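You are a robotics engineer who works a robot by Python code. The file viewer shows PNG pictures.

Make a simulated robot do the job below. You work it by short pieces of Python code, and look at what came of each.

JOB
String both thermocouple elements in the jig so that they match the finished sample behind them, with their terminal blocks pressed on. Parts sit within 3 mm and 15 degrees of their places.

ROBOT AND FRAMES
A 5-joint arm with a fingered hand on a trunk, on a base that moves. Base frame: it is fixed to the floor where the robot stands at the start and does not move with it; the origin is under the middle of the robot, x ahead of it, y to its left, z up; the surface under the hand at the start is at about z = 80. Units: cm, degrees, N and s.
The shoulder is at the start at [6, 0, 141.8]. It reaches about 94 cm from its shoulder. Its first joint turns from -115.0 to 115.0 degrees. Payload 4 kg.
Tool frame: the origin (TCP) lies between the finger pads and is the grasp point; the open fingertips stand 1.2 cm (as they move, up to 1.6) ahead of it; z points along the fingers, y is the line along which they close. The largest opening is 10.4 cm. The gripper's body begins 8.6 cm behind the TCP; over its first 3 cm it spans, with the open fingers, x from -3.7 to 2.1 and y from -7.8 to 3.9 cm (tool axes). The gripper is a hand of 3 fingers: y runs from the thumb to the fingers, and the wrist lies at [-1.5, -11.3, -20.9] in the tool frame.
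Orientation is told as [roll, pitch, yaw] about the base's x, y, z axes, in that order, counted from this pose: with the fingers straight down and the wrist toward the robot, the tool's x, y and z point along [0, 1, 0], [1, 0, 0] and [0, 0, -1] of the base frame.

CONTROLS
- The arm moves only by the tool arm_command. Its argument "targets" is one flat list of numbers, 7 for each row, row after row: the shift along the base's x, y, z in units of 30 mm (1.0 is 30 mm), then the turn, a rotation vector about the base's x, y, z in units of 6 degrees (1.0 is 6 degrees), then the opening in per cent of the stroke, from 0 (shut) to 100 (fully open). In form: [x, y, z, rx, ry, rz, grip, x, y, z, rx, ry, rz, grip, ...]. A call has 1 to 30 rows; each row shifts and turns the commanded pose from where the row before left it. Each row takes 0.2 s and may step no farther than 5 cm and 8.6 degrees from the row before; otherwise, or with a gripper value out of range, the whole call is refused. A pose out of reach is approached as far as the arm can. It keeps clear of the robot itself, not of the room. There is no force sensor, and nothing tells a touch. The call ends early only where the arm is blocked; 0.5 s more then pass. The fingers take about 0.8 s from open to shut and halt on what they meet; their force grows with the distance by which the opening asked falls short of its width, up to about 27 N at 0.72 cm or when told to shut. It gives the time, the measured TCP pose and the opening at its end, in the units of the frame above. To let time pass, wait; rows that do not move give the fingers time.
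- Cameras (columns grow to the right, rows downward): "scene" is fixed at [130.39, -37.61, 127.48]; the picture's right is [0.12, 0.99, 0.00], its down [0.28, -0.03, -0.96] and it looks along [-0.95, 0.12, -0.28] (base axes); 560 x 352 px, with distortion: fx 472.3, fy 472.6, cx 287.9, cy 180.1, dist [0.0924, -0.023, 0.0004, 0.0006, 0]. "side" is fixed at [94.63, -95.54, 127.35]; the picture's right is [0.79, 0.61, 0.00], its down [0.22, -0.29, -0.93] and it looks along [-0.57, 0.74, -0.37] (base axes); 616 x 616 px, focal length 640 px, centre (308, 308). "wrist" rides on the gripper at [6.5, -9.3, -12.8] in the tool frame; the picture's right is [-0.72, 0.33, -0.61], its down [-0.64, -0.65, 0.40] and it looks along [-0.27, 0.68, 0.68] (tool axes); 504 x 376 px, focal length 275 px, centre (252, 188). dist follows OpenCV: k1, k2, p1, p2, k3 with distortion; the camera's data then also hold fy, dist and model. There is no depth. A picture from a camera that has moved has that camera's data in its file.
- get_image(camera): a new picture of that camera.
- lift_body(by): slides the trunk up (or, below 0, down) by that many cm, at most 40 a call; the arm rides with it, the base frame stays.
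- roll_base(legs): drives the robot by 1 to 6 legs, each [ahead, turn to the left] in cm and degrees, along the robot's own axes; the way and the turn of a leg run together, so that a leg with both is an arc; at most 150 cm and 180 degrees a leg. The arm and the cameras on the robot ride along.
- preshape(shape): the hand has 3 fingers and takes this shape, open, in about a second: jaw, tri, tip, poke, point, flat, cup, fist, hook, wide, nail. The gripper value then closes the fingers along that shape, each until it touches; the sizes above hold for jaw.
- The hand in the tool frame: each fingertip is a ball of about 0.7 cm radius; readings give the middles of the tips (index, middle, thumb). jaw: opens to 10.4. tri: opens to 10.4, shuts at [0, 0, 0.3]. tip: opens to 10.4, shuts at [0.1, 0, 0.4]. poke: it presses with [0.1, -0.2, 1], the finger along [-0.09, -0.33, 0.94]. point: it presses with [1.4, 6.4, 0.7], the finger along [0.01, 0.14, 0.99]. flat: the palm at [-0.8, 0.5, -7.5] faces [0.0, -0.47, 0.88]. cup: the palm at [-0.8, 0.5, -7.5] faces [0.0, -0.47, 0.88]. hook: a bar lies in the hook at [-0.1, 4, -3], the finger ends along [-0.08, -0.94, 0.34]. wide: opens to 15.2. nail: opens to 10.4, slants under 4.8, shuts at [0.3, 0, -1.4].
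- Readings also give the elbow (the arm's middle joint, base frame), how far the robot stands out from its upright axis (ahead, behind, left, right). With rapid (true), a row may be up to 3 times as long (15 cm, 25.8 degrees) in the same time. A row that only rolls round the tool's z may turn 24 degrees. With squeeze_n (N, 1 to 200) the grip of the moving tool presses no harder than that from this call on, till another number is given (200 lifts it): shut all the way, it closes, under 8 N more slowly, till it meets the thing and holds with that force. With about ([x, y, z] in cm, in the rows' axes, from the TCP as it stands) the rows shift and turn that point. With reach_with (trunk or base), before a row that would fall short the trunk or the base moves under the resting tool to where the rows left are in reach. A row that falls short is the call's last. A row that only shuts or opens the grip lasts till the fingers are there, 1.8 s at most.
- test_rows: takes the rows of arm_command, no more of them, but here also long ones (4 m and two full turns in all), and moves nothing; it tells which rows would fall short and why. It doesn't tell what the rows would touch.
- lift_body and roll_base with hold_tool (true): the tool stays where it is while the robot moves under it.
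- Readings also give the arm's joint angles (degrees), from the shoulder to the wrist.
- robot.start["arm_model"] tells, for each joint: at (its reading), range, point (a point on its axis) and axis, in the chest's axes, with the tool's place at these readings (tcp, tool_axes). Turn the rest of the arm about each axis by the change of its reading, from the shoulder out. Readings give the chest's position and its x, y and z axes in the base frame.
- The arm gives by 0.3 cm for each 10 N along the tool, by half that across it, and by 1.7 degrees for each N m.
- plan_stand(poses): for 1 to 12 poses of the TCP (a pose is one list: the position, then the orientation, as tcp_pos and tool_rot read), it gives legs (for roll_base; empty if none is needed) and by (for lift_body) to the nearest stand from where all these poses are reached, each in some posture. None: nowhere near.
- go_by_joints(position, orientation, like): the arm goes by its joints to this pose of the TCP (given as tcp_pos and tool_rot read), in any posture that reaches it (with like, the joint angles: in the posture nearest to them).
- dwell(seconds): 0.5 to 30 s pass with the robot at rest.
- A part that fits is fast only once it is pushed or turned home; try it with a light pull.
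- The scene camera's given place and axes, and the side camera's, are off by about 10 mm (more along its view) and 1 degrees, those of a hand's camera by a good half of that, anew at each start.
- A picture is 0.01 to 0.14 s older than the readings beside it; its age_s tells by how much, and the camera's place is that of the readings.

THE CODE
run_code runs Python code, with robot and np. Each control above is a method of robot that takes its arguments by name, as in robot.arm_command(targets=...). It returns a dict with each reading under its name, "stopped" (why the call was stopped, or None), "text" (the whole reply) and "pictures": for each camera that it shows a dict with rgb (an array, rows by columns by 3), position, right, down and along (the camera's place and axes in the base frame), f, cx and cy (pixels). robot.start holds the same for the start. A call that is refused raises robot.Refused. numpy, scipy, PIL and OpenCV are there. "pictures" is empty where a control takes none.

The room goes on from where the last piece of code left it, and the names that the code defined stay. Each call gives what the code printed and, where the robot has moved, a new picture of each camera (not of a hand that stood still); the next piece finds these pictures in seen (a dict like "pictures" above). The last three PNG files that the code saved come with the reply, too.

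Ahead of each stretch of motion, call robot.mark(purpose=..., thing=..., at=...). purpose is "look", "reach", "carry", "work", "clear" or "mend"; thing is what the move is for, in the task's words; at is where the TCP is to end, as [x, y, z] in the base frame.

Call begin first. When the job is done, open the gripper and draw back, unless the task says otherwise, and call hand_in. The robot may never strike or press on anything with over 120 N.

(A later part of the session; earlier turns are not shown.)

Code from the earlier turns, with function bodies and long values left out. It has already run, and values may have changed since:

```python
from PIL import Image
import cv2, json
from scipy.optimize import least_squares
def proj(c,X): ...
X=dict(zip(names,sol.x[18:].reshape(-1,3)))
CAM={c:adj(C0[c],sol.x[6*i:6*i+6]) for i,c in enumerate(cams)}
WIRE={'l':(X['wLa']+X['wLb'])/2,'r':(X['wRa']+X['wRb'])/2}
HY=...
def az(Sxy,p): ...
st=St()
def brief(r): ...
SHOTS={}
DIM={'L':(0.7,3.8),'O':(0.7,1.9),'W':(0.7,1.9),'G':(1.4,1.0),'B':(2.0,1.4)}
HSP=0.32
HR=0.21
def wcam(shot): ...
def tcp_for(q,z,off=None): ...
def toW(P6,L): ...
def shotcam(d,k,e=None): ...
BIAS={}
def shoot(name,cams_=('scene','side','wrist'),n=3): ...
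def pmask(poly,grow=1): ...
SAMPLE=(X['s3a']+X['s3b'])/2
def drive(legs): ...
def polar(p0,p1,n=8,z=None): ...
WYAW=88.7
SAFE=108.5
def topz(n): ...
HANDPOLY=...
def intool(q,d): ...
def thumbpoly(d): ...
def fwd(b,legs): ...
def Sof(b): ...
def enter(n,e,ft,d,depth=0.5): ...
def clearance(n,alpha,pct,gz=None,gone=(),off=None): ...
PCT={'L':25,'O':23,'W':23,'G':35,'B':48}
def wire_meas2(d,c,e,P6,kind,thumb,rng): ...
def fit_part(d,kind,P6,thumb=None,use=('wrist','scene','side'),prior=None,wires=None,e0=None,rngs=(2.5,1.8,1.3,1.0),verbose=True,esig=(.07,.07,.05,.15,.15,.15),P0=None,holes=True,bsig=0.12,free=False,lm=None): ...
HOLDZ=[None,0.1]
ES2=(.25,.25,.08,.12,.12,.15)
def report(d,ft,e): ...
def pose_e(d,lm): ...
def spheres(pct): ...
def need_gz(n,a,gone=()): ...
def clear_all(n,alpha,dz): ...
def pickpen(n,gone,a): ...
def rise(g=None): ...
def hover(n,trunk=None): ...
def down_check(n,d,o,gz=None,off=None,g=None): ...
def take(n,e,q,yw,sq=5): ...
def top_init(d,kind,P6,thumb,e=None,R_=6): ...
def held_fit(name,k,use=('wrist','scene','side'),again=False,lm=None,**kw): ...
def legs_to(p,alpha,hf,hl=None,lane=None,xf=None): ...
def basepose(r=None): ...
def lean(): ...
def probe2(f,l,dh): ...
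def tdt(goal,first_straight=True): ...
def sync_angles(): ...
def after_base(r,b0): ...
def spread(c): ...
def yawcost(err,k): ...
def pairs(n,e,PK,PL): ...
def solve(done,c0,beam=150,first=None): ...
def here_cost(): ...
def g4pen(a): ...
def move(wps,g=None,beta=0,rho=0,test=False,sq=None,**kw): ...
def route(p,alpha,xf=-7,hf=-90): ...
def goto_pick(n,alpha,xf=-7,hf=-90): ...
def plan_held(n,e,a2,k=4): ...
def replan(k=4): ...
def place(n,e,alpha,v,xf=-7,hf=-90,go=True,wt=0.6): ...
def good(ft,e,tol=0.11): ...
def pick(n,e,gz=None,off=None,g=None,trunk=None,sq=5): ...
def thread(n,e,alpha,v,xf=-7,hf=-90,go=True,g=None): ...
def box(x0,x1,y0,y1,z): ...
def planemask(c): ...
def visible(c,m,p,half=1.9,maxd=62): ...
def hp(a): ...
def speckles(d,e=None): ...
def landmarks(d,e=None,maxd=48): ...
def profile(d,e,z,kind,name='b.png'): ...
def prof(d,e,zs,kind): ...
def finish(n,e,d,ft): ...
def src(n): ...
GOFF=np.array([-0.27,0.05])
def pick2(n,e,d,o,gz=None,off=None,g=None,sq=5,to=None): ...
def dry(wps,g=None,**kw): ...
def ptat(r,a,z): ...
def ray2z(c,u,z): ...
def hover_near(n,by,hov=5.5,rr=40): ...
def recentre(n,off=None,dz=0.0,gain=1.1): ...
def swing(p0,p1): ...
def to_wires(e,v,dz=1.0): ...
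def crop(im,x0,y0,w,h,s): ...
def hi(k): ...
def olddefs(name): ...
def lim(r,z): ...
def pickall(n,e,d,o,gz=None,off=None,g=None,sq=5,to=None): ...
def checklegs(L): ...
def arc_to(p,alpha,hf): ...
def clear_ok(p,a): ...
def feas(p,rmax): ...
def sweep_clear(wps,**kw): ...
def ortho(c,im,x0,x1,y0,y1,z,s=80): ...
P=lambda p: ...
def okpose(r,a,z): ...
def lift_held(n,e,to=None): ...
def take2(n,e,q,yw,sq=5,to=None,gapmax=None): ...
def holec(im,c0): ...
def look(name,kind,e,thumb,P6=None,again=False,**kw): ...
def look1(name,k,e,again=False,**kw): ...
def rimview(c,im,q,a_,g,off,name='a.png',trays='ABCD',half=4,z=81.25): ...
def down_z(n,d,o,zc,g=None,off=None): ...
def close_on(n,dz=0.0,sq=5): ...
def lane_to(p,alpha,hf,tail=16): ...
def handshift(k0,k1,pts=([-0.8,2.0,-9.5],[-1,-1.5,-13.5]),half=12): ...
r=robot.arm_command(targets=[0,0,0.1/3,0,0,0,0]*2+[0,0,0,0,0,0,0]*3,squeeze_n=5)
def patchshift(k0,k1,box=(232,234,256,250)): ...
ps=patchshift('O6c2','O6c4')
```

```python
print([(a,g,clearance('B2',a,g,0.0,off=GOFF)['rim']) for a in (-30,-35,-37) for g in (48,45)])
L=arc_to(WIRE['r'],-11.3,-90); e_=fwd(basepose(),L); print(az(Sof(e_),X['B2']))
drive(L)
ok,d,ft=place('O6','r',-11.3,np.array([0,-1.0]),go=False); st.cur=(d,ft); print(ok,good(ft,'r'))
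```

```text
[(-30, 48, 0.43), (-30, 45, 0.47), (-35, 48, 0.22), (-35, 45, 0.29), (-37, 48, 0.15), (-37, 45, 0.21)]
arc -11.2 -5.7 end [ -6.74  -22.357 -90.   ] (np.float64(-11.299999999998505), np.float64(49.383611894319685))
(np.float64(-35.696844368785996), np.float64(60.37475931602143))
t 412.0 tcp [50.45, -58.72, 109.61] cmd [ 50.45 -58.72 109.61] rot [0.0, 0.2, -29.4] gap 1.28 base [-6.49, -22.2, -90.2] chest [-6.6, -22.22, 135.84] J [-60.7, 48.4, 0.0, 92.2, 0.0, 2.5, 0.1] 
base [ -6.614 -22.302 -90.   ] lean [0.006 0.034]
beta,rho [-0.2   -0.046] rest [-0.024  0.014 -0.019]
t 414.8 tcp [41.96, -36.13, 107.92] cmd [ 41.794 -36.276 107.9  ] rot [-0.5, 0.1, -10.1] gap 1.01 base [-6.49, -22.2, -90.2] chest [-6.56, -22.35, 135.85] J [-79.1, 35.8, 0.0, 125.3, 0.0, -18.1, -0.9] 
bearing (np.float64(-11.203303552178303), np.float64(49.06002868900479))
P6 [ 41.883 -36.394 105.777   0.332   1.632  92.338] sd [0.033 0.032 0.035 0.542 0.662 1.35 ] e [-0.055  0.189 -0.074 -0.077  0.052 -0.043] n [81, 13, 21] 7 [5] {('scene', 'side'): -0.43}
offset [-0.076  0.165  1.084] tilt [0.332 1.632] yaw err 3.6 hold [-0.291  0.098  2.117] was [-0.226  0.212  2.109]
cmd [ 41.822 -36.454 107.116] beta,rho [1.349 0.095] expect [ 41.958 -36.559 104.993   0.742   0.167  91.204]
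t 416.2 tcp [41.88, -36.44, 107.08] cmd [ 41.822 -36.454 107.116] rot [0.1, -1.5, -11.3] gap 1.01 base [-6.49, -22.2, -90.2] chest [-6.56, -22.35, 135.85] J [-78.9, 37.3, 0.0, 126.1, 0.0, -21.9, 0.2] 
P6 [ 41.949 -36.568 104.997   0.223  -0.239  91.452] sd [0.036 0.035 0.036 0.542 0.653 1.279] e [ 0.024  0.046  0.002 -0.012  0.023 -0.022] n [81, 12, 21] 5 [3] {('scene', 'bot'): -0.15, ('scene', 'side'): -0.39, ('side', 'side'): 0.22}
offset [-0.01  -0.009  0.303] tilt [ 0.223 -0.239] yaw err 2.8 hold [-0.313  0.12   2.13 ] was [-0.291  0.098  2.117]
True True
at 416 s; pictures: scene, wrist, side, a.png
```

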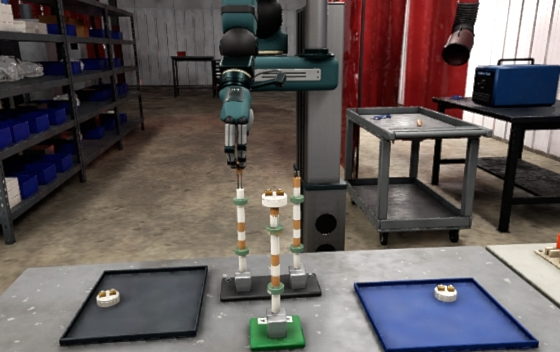

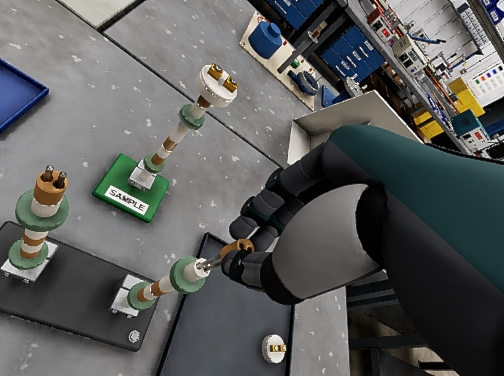

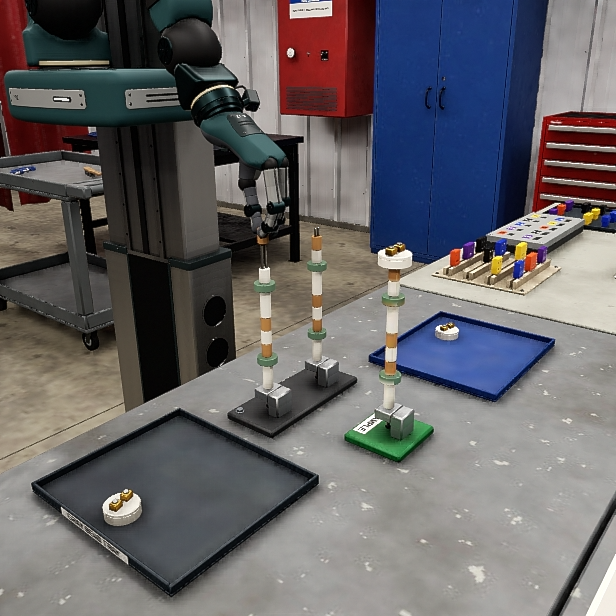

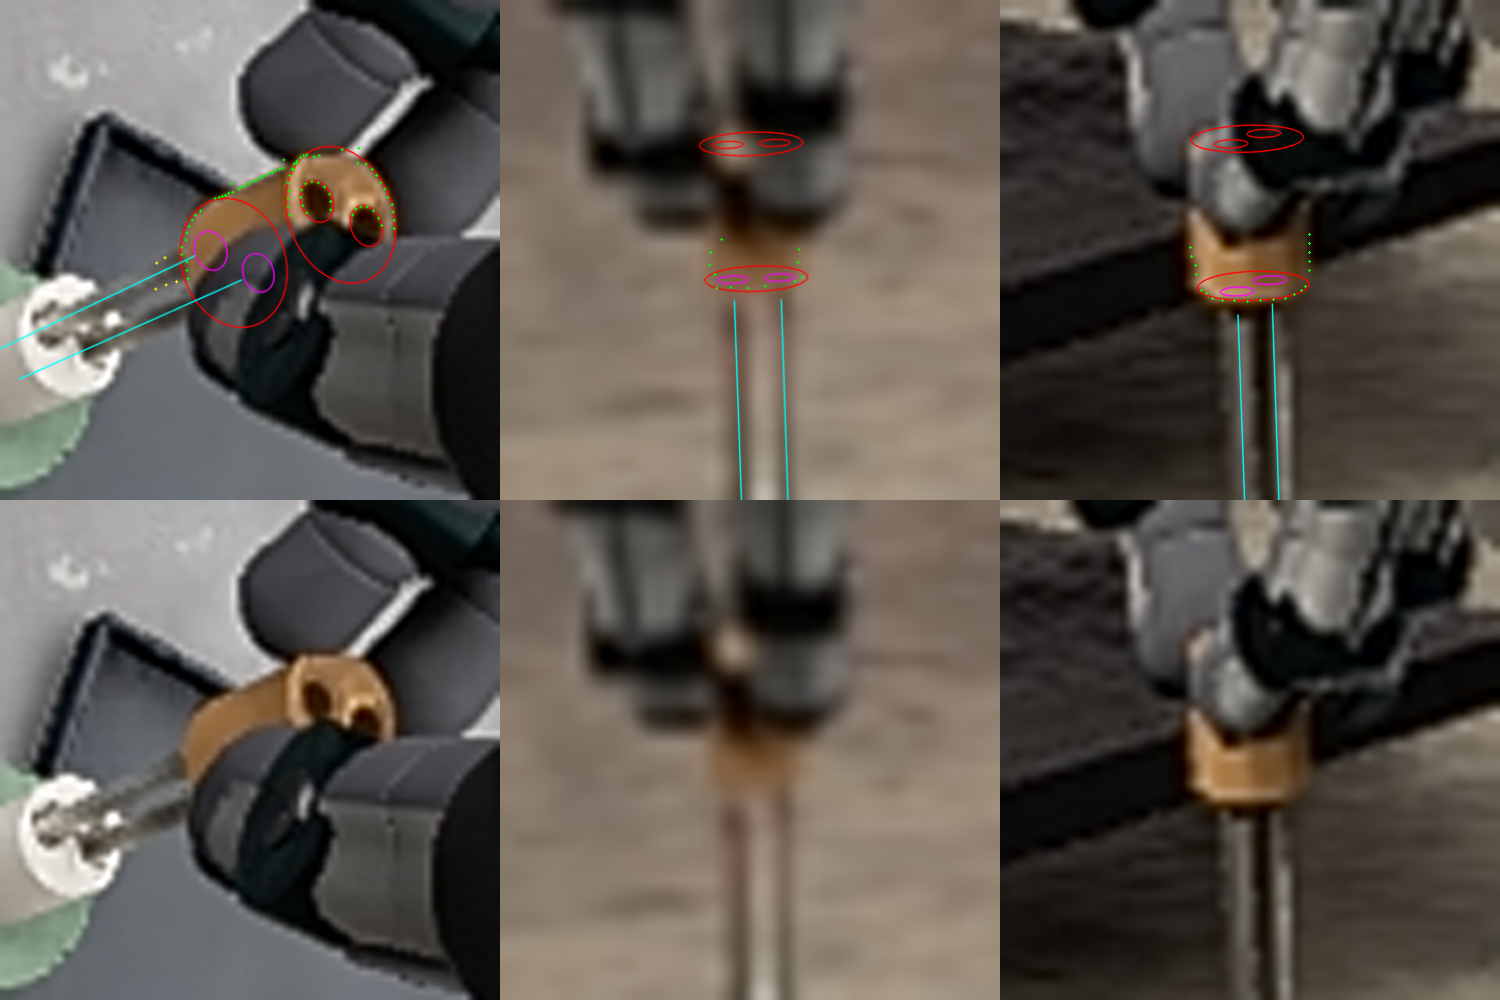

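```python
pl=finish('O6','r',*st.cur)
```

```text
cmd [ 41.832 -36.445 106.983] beta,rho [1.349 0.095] expect [ 41.958 -36.559 104.863   0.223  -0.239  91.464]
t 417.5 tcp [41.72, -36.39, 106.36] cmd [ 41.832 -36.445 106.313] rot [0.1, -1.5, -11.3] gap 1.01 base [-6.49, -22.2, -90.2] chest [-6.55, -22.35, 135.85] J [-78.9, 38.5, 0.0, 125.9, 0.0, -23.0, 0.2] 
P6 [ 41.918 -36.564 104.225   0.655  -2.571  91.367] sd [0.036 0.028 0.036 0.555 0.657 1.286] e [ 0.017 -0.027  0.    -0.021 -0.058 -0.1  ] n [82, 12, 20] 0 [3] {('scene', 'side'): -0.18}
offset [-0.04  -0.005 -0.468] tilt [ 0.655 -2.571] yaw err 2.7 hold [-0.308  0.222  2.159] was [-0.313  0.12   2.13 ]
ENTERED
t 418.9 tcp [41.89, -36.28, 104.43] cmd [ 41.856 -36.442 104.481] rot [0.2, -1.5, -11.3] gap 1.02 base [-6.49, -22.2, -90.2] chest [-6.56, -22.35, 135.85] J [-78.9, 41.8, 0.0, 124.9, 0.0, -25.1, 0.3] 
t 420.1 tcp [41.88, -36.28, 104.43] cmd [ 41.856 -36.442 104.481] rot [0.2, -1.5, -11.3] gap 3.14 base [-6.49, -22.2, -90.2] chest [-6.56, -22.35, 135.85] J [-78.9, 41.7, 0.0, 124.9, 0.0, -25.1, 0.2] 
[[0.62, 2.28, 0.4], [-1.15, 2.16, 0.45], [0.07, -2.28, 0.26]]
{'l': 103.55000000000003, 'r': 103.55000000000003}
7.8
B2 r [-7.0, -22.0, -90.0, -36.0] [-7.0, 20.0, -90.0, -47.0, 1.0]
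B1 l [-7.0, 20.0, -90.0, -13.0] [-7.0, -20.0, -90.0, -1.0, 0.0]
at 420 s; pictures: scene, wrist, side, a.png, b.png
```

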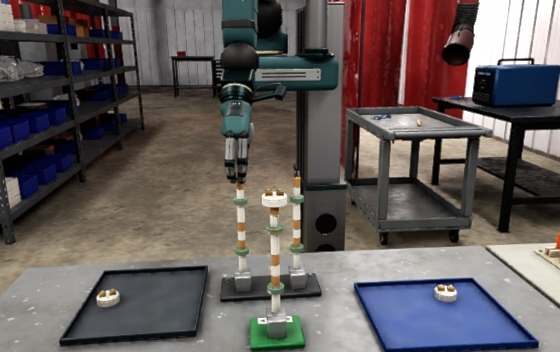

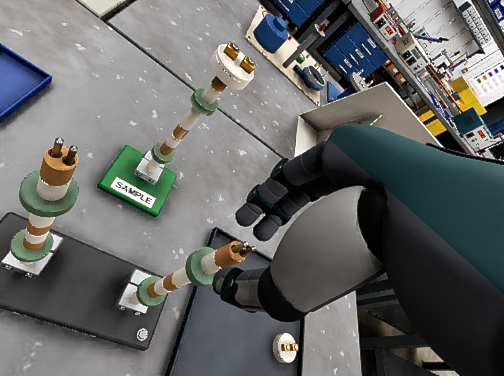

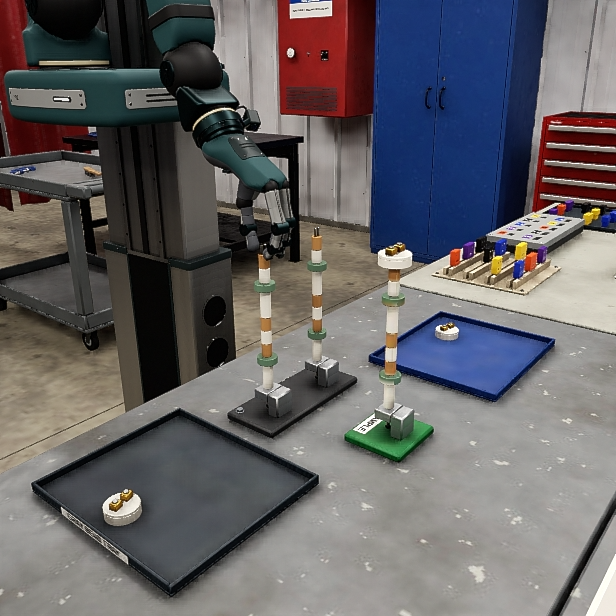

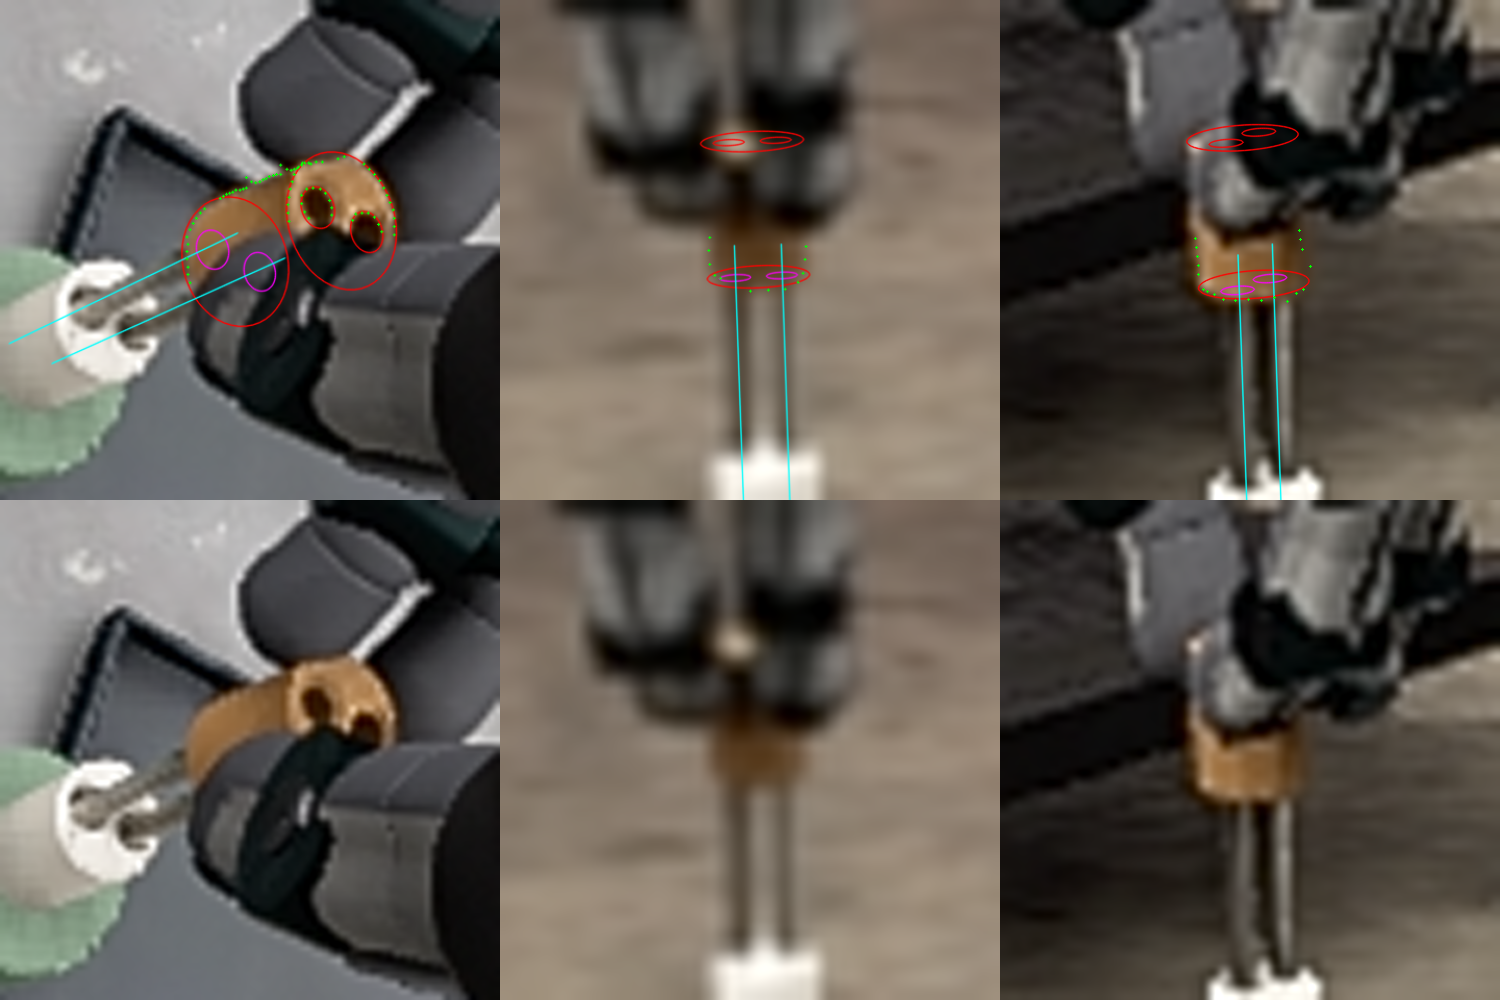

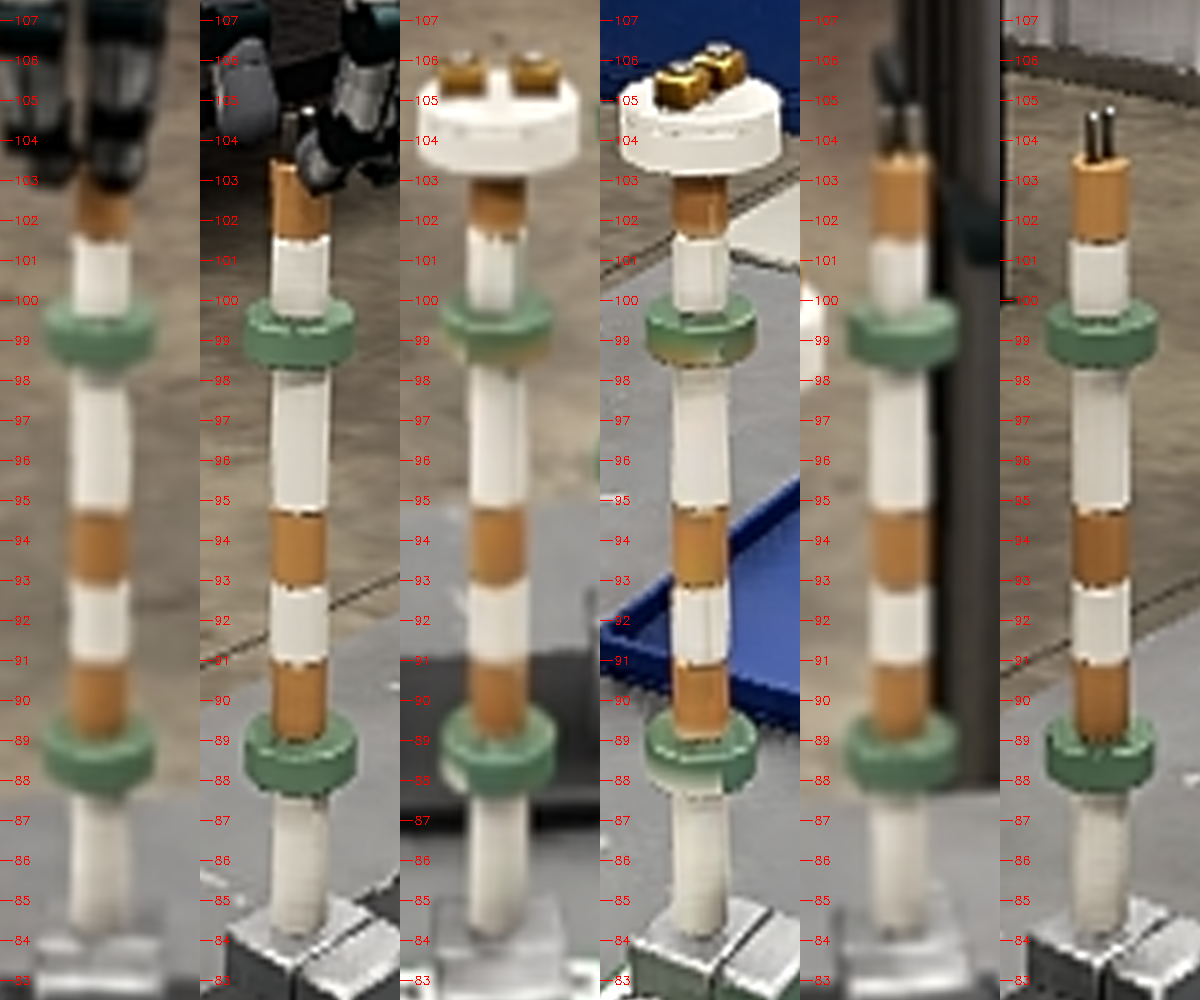

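```python
print(DIM, X['B1'], X['B2'], topz('B1'))
def cropat(k,P_,half=42,s=6,cn='wrist',g=0.9):
    d_=SHOTS[k]; c=wcam(d_) if cn=='wrist' else CAM[cn]; u=proj(c,np.array(P_,float)); im=np.pad(np.asarray(d_[cn]['rgb']),((60,60),(60,60),(0,0))); x,y=int(u[0])+60,int(u[1])+60
    return crop(im,x-half,y-half,x+half,y+half,s,None,g)
sp=[SAMPLE[0],SAMPLE[1],105]
Image.fromarray(np.vstack([np.hstack([cropat('O1g',X['B1']-[0,0,1]),cropat('G2g',X['B1']-[0,0,1]),cropat('G4g',X['B2']-[0,0,1])]),np.hstack([cropat('W4w',sp),cropat('G4h',X['B2']-[0,0,1]),cropat('L3w',sp)])])).save('a.png')
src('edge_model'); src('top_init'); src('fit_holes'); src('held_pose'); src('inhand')
```

```text
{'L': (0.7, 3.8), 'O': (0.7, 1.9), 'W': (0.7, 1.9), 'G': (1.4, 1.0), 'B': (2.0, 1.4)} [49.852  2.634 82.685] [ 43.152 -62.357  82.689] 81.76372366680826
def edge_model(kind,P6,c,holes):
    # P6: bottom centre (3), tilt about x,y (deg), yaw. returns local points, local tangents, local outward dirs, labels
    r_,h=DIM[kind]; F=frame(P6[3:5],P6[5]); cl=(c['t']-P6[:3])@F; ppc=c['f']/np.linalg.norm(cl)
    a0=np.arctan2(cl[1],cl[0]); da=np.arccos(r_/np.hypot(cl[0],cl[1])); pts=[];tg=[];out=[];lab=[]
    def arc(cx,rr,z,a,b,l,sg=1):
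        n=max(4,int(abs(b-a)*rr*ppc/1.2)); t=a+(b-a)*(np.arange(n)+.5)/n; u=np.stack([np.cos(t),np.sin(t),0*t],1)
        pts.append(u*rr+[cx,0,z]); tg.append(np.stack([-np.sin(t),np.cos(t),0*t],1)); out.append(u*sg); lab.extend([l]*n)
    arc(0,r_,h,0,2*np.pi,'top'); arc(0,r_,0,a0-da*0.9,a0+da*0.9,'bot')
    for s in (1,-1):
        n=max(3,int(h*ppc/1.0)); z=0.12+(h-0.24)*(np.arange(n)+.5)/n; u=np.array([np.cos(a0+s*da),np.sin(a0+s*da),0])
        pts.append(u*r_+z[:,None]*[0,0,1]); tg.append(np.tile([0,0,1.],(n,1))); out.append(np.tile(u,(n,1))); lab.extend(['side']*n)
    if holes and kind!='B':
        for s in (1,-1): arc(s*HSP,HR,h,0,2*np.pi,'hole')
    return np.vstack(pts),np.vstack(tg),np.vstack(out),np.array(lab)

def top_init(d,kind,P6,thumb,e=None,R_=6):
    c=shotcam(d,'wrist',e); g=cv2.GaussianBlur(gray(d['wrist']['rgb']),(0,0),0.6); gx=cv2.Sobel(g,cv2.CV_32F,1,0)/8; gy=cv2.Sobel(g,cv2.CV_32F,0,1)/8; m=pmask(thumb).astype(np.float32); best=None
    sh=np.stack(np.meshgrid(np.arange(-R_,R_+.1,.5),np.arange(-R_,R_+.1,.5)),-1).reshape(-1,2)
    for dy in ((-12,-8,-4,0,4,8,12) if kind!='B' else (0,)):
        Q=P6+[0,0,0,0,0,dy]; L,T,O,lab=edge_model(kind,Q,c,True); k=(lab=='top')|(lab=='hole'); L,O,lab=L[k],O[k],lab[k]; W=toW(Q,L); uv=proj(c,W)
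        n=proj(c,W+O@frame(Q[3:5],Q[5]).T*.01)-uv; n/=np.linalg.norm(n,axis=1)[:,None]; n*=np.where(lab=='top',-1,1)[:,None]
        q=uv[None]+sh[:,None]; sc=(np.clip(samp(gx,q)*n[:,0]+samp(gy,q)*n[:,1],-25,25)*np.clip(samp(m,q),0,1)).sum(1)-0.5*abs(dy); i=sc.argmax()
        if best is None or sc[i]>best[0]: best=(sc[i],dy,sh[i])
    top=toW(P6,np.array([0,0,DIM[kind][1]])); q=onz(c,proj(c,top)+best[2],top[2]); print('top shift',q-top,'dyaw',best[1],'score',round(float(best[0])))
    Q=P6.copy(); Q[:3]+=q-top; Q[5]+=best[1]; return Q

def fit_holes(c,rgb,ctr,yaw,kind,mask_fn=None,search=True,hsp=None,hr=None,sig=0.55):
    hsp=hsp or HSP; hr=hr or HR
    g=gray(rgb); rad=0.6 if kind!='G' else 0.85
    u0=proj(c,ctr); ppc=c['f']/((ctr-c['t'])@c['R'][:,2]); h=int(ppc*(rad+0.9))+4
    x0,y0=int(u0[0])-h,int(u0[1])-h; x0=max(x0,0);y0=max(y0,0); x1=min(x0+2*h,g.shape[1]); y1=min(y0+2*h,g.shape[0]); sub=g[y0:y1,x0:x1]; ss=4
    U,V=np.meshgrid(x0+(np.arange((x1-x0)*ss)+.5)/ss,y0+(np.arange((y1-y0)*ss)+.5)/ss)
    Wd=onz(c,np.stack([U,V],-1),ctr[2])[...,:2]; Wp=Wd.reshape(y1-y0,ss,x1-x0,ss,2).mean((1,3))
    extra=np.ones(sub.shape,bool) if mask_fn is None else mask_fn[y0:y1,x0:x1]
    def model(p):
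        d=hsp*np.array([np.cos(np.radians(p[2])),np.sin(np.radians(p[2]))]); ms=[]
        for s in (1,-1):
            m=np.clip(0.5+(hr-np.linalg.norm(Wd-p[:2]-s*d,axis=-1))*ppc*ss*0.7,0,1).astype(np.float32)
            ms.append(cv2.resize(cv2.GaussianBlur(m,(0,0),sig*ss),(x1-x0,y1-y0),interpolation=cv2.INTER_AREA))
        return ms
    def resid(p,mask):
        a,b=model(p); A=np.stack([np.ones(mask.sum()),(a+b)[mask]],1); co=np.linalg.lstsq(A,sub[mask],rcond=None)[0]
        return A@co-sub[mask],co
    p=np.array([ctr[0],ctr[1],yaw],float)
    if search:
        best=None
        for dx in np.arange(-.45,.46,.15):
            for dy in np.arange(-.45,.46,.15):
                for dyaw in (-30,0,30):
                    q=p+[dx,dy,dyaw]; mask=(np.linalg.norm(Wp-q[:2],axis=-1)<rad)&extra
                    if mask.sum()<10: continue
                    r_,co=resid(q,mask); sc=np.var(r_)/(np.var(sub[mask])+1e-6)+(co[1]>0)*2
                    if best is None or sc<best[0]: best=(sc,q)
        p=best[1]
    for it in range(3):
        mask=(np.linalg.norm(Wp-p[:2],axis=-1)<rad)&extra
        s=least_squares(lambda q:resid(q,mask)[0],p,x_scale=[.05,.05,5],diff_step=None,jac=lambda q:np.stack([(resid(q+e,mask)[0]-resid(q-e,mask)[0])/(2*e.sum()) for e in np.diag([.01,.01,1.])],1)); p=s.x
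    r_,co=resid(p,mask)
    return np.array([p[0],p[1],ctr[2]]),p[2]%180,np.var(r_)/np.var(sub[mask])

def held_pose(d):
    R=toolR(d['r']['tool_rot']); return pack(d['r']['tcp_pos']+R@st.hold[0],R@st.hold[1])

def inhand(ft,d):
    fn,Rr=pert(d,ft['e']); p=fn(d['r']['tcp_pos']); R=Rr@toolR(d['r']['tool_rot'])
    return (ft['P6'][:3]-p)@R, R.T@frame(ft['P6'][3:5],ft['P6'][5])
at 420 s; pictures: a.png
```

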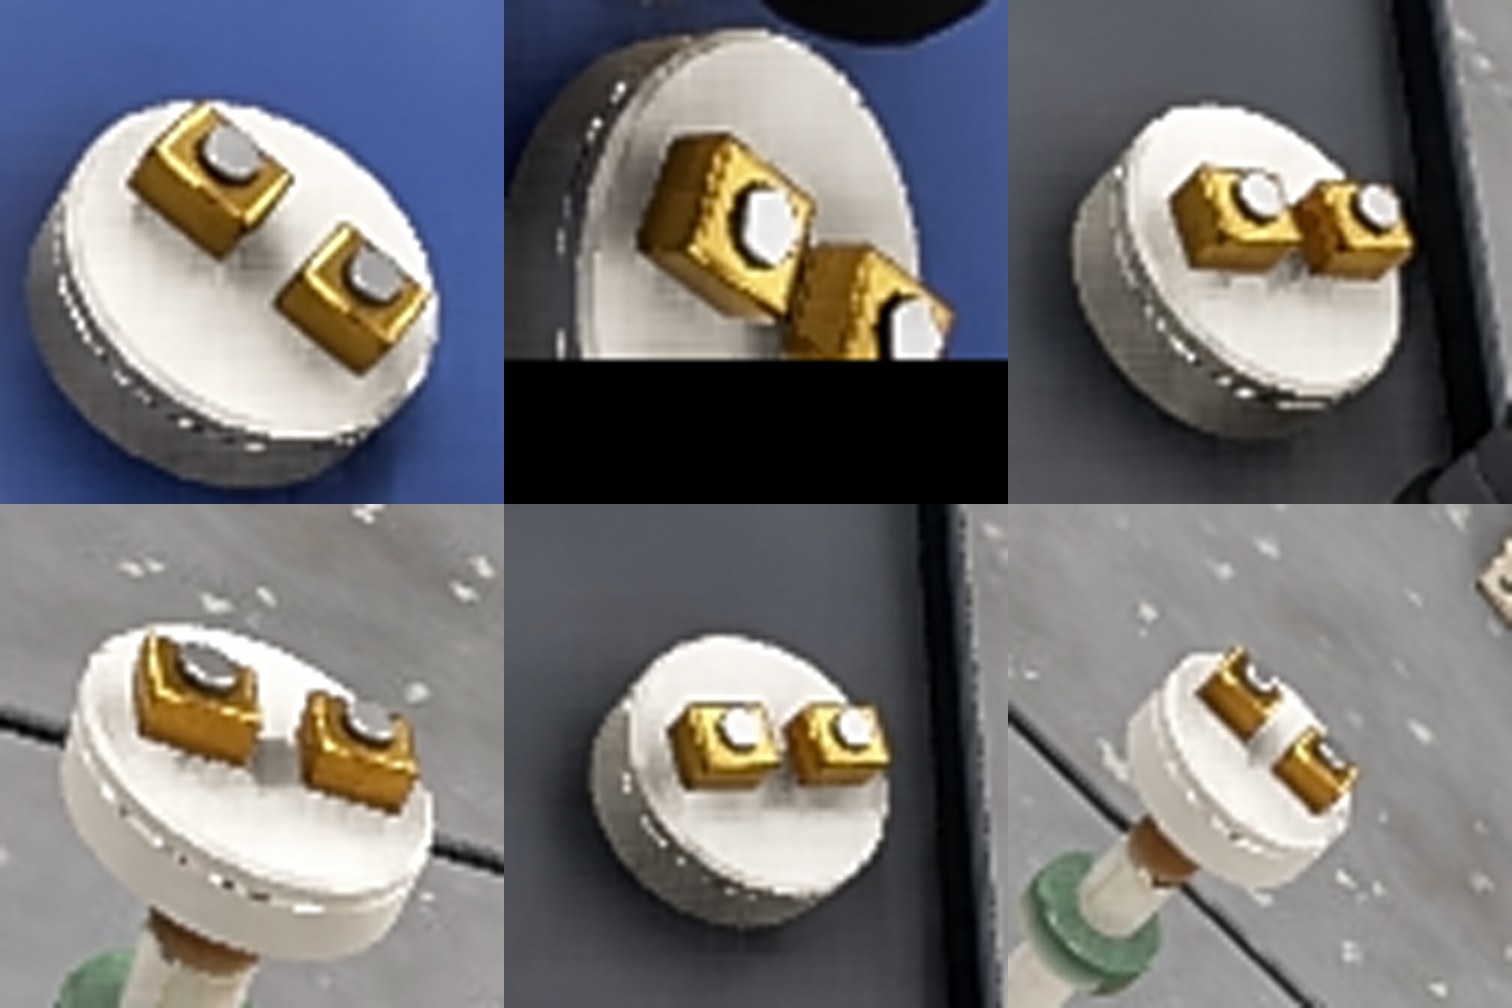

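```python
BD=dict(sp=0.88,a=0.55,b=0.5,h=0.7)
def brassness(rgb):
    im=np.asarray(rgb,np.float32); return np.clip(((im[...,0]-im[...,2])/(im[...,0]+25)-0.15)/0.42,0,1)
def brass_geo(P6,bd):
    sg=np.array([[i,j,k] for i in (-1,1) for j in (-1,1) for k in (0,1)],float)
    return [toW(P6,sg*[bd['a'],bd['b'],bd['h']]+[s*bd['sp'],0,1.4]) for s in (1,-1)]
def screw_geo(P6,bd,r_=0.42):
    t=np.linspace(0,2*np.pi,16,endpoint=False)
    return [toW(P6,np.vstack([np.stack([s*bd['sp']+r_*np.cos(t),r_*np.sin(t),0*t+1.4+bd['h']+z],1) for z in (-0.03,0.3)])) for s in (1,-1)]
def hullmask(c,W,U,V):
    uv=proj(c,W); h=cv2.convexHull(uv.astype(np.float32),returnPoints=False)[:,0]; pts=uv[h]; ctr=pts.mean(0); dist=np.full(U.shape,1e3)
    for p0,p1 in zip(pts,np.roll(pts,-1,0)):
        n=np.array([p1[1]-p0[1],p0[0]-p1[0]]); n/=np.linalg.norm(n)+1e-9; n*=np.sign((ctr-p0)@n); dist=np.minimum(dist,(U-p0[0])*n[0]+(V-p0[1])*n[1])
    return dist
def brass_setup(c,rgb,P6,thumb=None,bd=None,pad=5):
    bd=bd or BD; uv=proj(c,np.vstack(brass_geo(P6,bd))); H_,W_=np.shape(rgb)[:2]
    x0_,y0_=np.maximum(np.floor(uv.min(0)-pad),0).astype(int); x1_,y1_=np.minimum(np.ceil(uv.max(0)+pad),[W_,H_]).astype(int)
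    U,V=np.meshgrid(np.arange(x0_,x1_)+.5,np.arange(y0_,y1_)+.5); ok=np.ones(U.shape,bool)
    for Wd in screw_geo(P6,bd): ok&=hullmask(c,Wd,U,V)<-0.8
    if thumb is not None: ok&=pmask(thumb,2)[y0_:y1_,x0_:x1_]&pmask(HANDPOLY2,1)[y0_:y1_,x0_:x1_] if 'HANDPOLY2' in globals() else pmask(thumb,2)[y0_:y1_,x0_:x1_]
    return U,V,ok,brassness(rgb)[y0_:y1_,x0_:x1_]
def brass_res(c,P6,S_,bd=None,w=1.0):
    U,V,ok,B=S_; m=np.zeros(U.shape)
    for Wd in brass_geo(P6,bd or BD): m=np.maximum(m,np.clip(0.5+hullmask(c,Wd,U,V)/(2*w),0,1))
    return (m-B)[ok]
def brass_fit(c,rgb,P6,thumb=None,bd=None,search=False):
    P6=np.array(P6,float); mk=lambda v:P6+[v[0],v[1],0,0,0,v[2]]; v=np.zeros(3)
    for w in (3,1.6,1.1):
        S_=brass_setup(c,rgb,mk(v),thumb,bd,pad=4+2*int(w)); s_=least_squares(lambda u:brass_res(c,mk(u),S_,bd,w),v,x_scale=[.05,.05,2],jac='3-point',diff_step=None); v=s_.x
    return mk(v),float(np.sqrt(np.mean(s_.fun**2)))
views=[('O1g','B1'),('O1h','B1'),('G2h','B1'),('G2g','B1'),('O1u','B1'),('G4g','B2'),('G4h','B2'),('G4u','B2'),('O4h','B2')]
P0={n:np.r_[X[n][:2],80.364,0,0,HY[n]] for n in ('B1','B2')}; FT={}
for k,n in views:
    d_=SHOTS[k]; Q,er=brass_fit(wcam(d_),d_['wrist']['rgb'],P0[n],thumb=thumbpoly(d_) if k=='O4h' else None); FT[k]=Q
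    f_=fit_part(d_,'B',Q,use=('wrist',),verbose=False,esig=(1e-3,)*6,prior=(.3,.3,.005,.01,.01,.01),thumb=HANDPOLY)
    print(k,n,(Q-P0[n])[:2].round(2),round(Q[5],1),round(er,3),'outline',(f_['P6']-P0[n])[:2].round(2))
# size of the terminals
ks=[k for k,n in views if k not in ('O4h','G2g')]; SS_={k:brass_setup(wcam(SHOTS[k]),SHOTS[k]['wrist']['rgb'],FT[k]) for k in ks}; CC={k:wcam(SHOTS[k]) for k in ks}
def fdim(v):
    bd=dict(zip(('sp','a','b','h'),v[:4])); return np.concatenate([brass_res(CC[k],FT[k]+[v[4+3*i],v[5+3*i],0,0,0,v[6+3*i]],SS_[k],bd,1.1) for i,k in enumerate(ks)])
s_=least_squares(fdim,np.r_[list(BD.values()),np.zeros(3*len(ks))]); print(s_.x[:4],s_.x[4:].reshape(-1,3).round(2))
```

```text
O1g B1 [ 0.03 -0.17] 77.5 0.1 outline [-0.11 -0.14]
O1h B1 [-0.02 -0.06] 77.2 0.086 outline [-0.13 -0.02]
G2h B1 [-0.13 -0.1 ] 77.1 0.103 outline [-0.16 -0.01]
G2g B1 [-0.14 -0.11] 76.2 0.098 outline [-0.17 -0.01]
O1u B1 [-0.03 -0.01] 77.3 0.079 outline [-0.09  0.01]
G4g B2 [ 0.2  -0.19] 104.0 0.107 outline [ 0.08 -0.07]
G4h B2 [ 0.05 -0.14] 103.9 0.105 outline [-0.05 -0.06]
G4u B2 [ 0.2  -0.05] 104.2 0.103 outline [ 0.16 -0.02]
O4h B2 [ 0.37 -0.28] 103.8 0.098 outline [ 0.19 -0.14]
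[0.898 0.56  0.44  0.712] [[-0.05  0.01 -0.32]
 [-0.04  0.01  0.03]
 [-0.01  0.    0.32]
 [-0.05  0.   -0.09]
 [-0.03 -0.   -0.56]
 [-0.03 -0.   -0.01]
 [-0.02 -0.   -0.13]]
at 420 s; pictures: none, as the robot has not moved
```

```python
BD.update(sp=0.9,a=0.55,b=0.45,h=0.72); HY['B1']=77.2; HY['B2']=104.0
def drawblock(d_,P6,e=None,name='a.png',cams_=('wrist','scene','side'),wires=None,half=3.4,size=500):
    rows=[[],[]]
    for cn in cams_:
        c=shotcam(d_,cn,e); ctr=toW(P6,np.array([0,0,0.7])); u=proj(c,ctr); ppc=c['f']/((ctr-c['t'])@c['R'][:,2]); sc=size/(2*half*ppc)
        M=np.array([[sc,0,size/2-(u[0]-.5)*sc],[0,sc,size/2-(u[1]-.5)*sc]]); a=cv2.warpAffine(np.asarray(d_[cn]['rgb'],np.float32),M,(size,size),flags=cv2.INTER_CUBIC); a=np.clip(a,0,255).astype(np.uint8); b=a.copy()
        T=lambda W:((proj(c,W)-u)*sc+size/2).round().astype(np.int32); t=np.linspace(0,2*np.pi,60)
        for z in (0,DIM['B'][1]): cv2.polylines(b,[T(toW(P6,np.stack([DIM['B'][0]*np.cos(t),DIM['B'][0]*np.sin(t),0*t+z],1)))],True,(255,0,0),1)
        for Wd in brass_geo(P6,BD): cv2.polylines(b,[cv2.convexHull(T(Wd))],True,(0,255,0),1)
        for s in (1,-1):
            cv2.polylines(b,[T(toW(P6,np.stack([s*HSP+HR*np.cos(t),HR*np.sin(t),0*t],1)))],True,(255,0,255),1)
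            if wires:
                w=WIRE[wires]+s*HSP*np.array([np.cos(np.radians(WYAW)),np.sin(np.radians(WYAW)),0]); cv2.polylines(b,[T(np.array([w,w-[0,0,1.1]]))],False,(0,255,255),1)
        rows[0].append(b); rows[1].append(a)
    Image.fromarray(np.vstack([np.hstack(r_) for r_ in rows])).save(name)
d_=SHOTS['G4h']; e0=pose_e(d_,landmarks(d_))
f_=fit_part(d_,'B',FT['G4h'],e0=e0,esig=ES2,prior=(.3,.3,.1,.3,.3,.01),thumb=HANDPOLY,free=True); drawblock(d_,f_['P6'],f_['e'],'a.png'); PB2=f_['P6']
d_=SHOTS['W4w']; lm=landmarks(d_); e0=pose_e(d_,lm); Q=np.r_[SAMPLE[:2],103.65,0,0,88.7]
f_=fit_part(d_,'B',Q,e0=e0,esig=ES2,lm=lm,prior=(.3,.3,.2,1,1,.01),thumb=HANDPOLY,free=True); Q,er=brass_fit(shotcam(d_,'wrist',f_['e']),d_['wrist']['rgb'],f_['P6']); print(Q,er); PS=f_['P6'].copy(); PS[5]=Q[5]; drawblock(d_,PS,f_['e'],'b.png')
```

```text
P6 [ 43.235 -62.421  80.315  -0.027   0.032 103.935] sd [0.013 0.008 0.011 0.171 0.18  0.01 ] e [ 0.107  0.02  -0.     0.012  0.021  0.001] n [189, 80, 143] None None {('wrist', 'top'): 0.23, ('wrist', 'bot'): -0.29, ('scene', 'bot'): -0.51, ('side', 'bot'): -0.74}
P6 [ 58.011 -31.341 103.676  -0.01   -0.138  88.7  ] sd [0.009 0.01  0.006 0.176 0.175 0.01 ] e [ 0.049  0.091  0.02  -0.027 -0.013  0.059] n [181, 101, 142] None [6] {('wrist', 'top'): 0.23, ('wrist', 'bot'): -0.34, ('wrist', 'side'): 0.21, ('scene', 'top'): 0.3, ('scene', 'bot'): -0.7, ('side', 'top'): 0.31, ('side', 'bot'): -0.68}
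[ 58.151 -31.391 103.676  -0.01   -0.138  89.32 ] 0.0728718955986214
at 420 s; pictures: a.png, b.png
```

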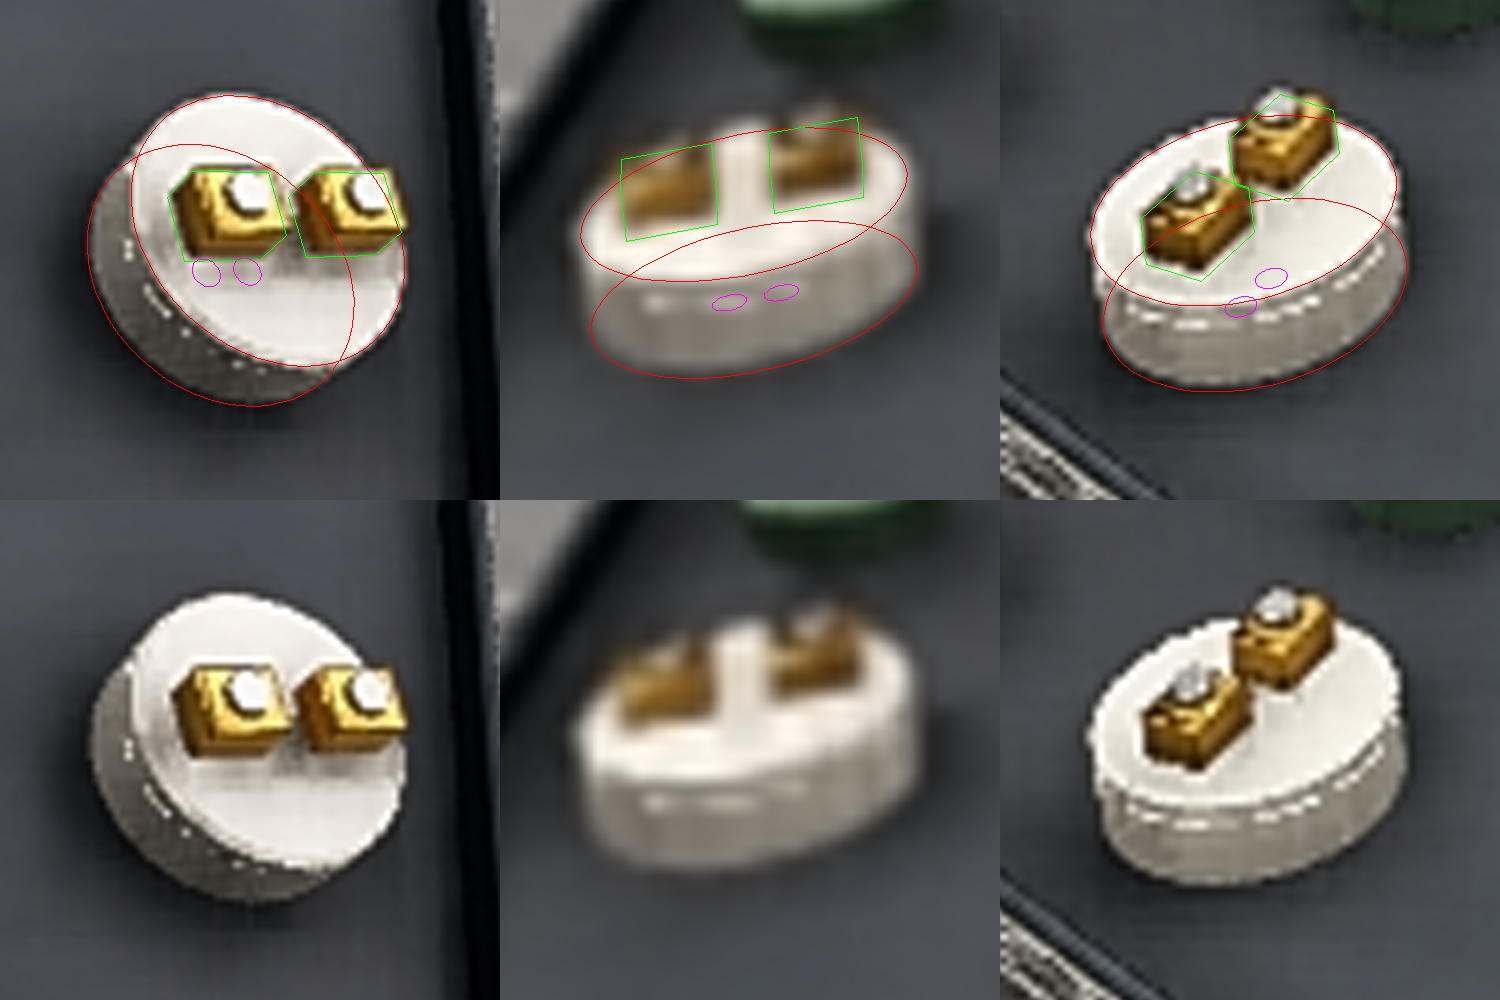

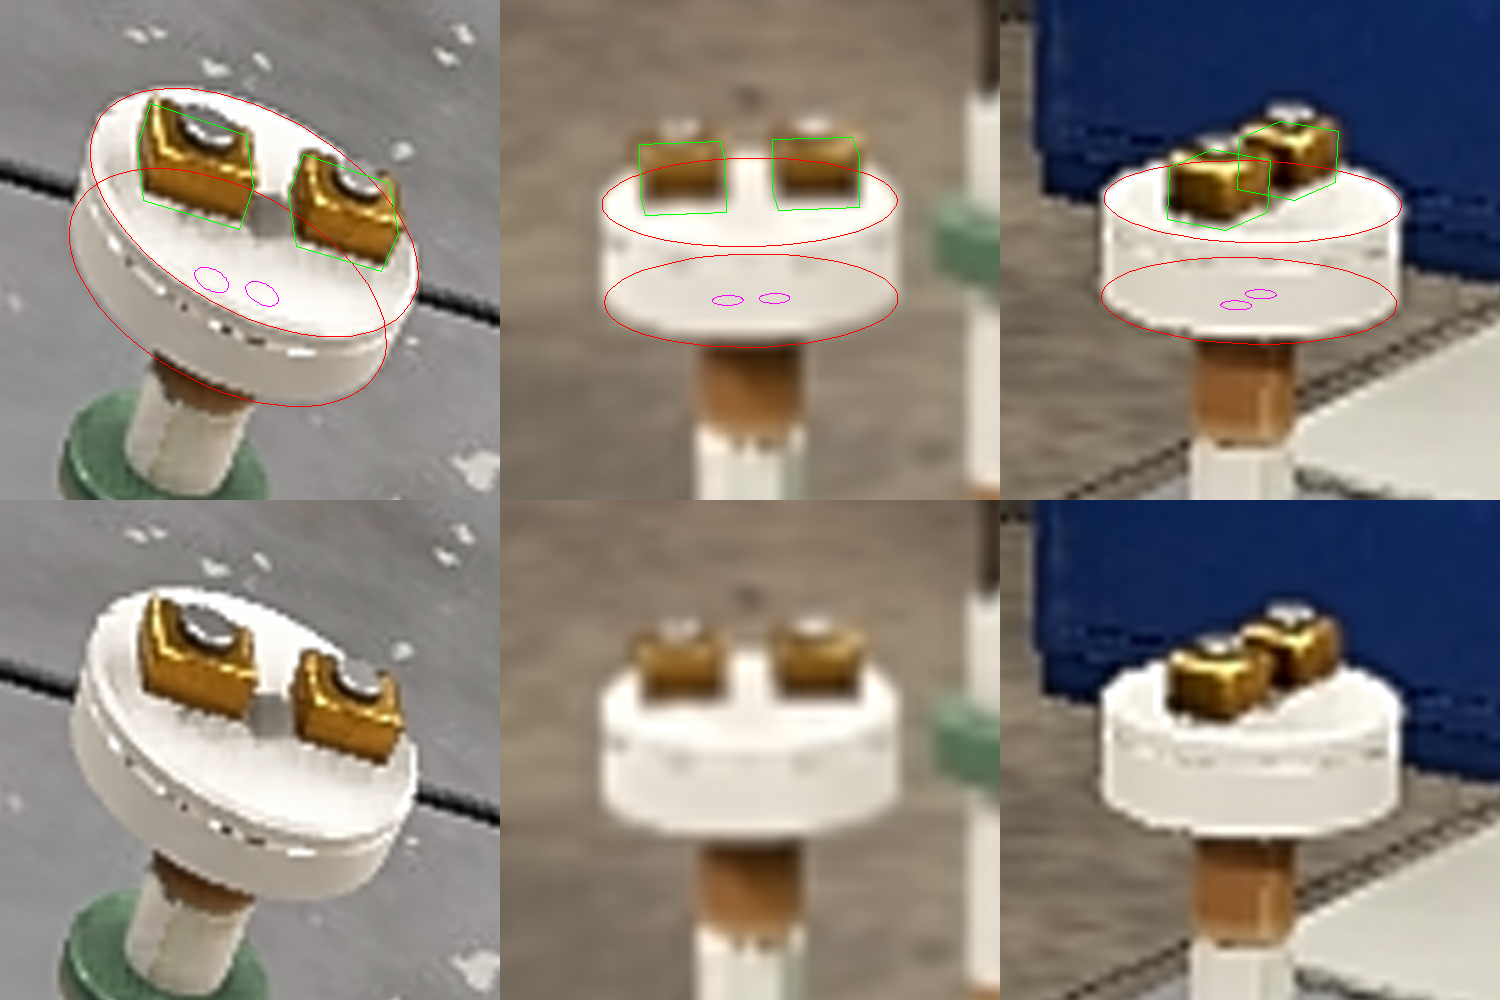

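```python
BZ=1.54; FLOORB=80.315
def brass_geo(P6,bd):
    sg=np.array([[i,j,k] for i in (-1,1) for j in (-1,1) for k in (0,1)],float)
    return [toW(P6,sg*[bd['a'],bd['b'],bd['h']]+[s*bd['sp'],0,BZ]) for s in (1,-1)]
def screw_geo(P6,bd,r_=0.42):
    t=np.linspace(0,2*np.pi,16,endpoint=False)
    return [toW(P6,np.vstack([np.stack([s*bd['sp']+r_*np.cos(t),r_*np.sin(t),0*t+BZ+bd['h']+z],1) for z in (-0.03,0.3)])) for s in (1,-1)]
BIAS.update({('B','scene','bot'):-0.6,('B','side','bot'):-0.7,('B','wrist','bot'):-0.3,('B','wrist','top'):0.23})
def block_tray(name,n,Q=None):
    d_=SHOTS[name]; th=thumbpoly(d_); Q=np.r_[X[n][:2],FLOORB,0,0,HY[n]] if Q is None else Q; HOLDZ[0]=None
    Qb,er=brass_fit(wcam(d_),d_['wrist']['rgb'],Q,thumb=th)
    f_=fit_part(d_,'B',Qb,use=('wrist',),verbose=False,esig=(1e-3,)*6,prior=(.3,.3,.005,.01,.01,.01),thumb=th); Qo=f_['P6']
    Q=(Qb+Qo)/2; print('brass',Qb[[0,1,5]].round(2),round(er,3),'outline',Qo[:2].round(2),'foot in tool',intool(Q[:3],d_)); drawblock(d_,Q,name='b.png'); return Q
for k,n in (('O1g','B1'),('G4g','B2'),('G4h','B2')): block_tray(k,n)
BOFF=np.array([-0.27,0.0]); PCT['B']=46
n='B2'; q=X[n]; p=tcp_for(q,87.0,BOFF)
robot.mark(purpose='reach',thing='terminal block for the right element',at=[float(q[0]),float(q[1]),81.75])
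p0=np.r_[st.p[:2],SAFE+0.5]
move([p0]+polar(p0,np.r_[p[:2],106],n=2)+[p],g=52,step=4.0,blend=3.0)
d=shoot('B2h'); Q=block_tray('B2h','B2')
```

```text
brass [49.77  2.48 77.11] 0.086 outline [49.78  2.49] foot in tool [7.312 2.573 2.274]
brass [ 43.26 -62.47 103.79] 0.081 outline [ 43.27 -62.46] foot in tool [4.045 6.21  1.367]
brass [ 43.12 -62.44 104.04] 0.076 outline [ 43.13 -62.44] foot in tool [4.551 6.093 6.376]
t 423.3 tcp [43.22, -62.03, 87.07] cmd [ 43.309 -62.137  87.   ] rot [0.1, -0.3, -35.7] gap 5.27 base [-6.49, -22.2, -90.2] chest [-6.56, -22.36, 135.85] J [-54.5, 76.4, 0.0, 85.0, 0.0, -18.7, 0.3] 
brass [ 43.09 -62.41 103.82] 0.08 outline [ 43.1  -62.41] foot in tool [-0.34   0.108  6.621]
at 423 s; pictures: scene, wrist, side, b.png
```

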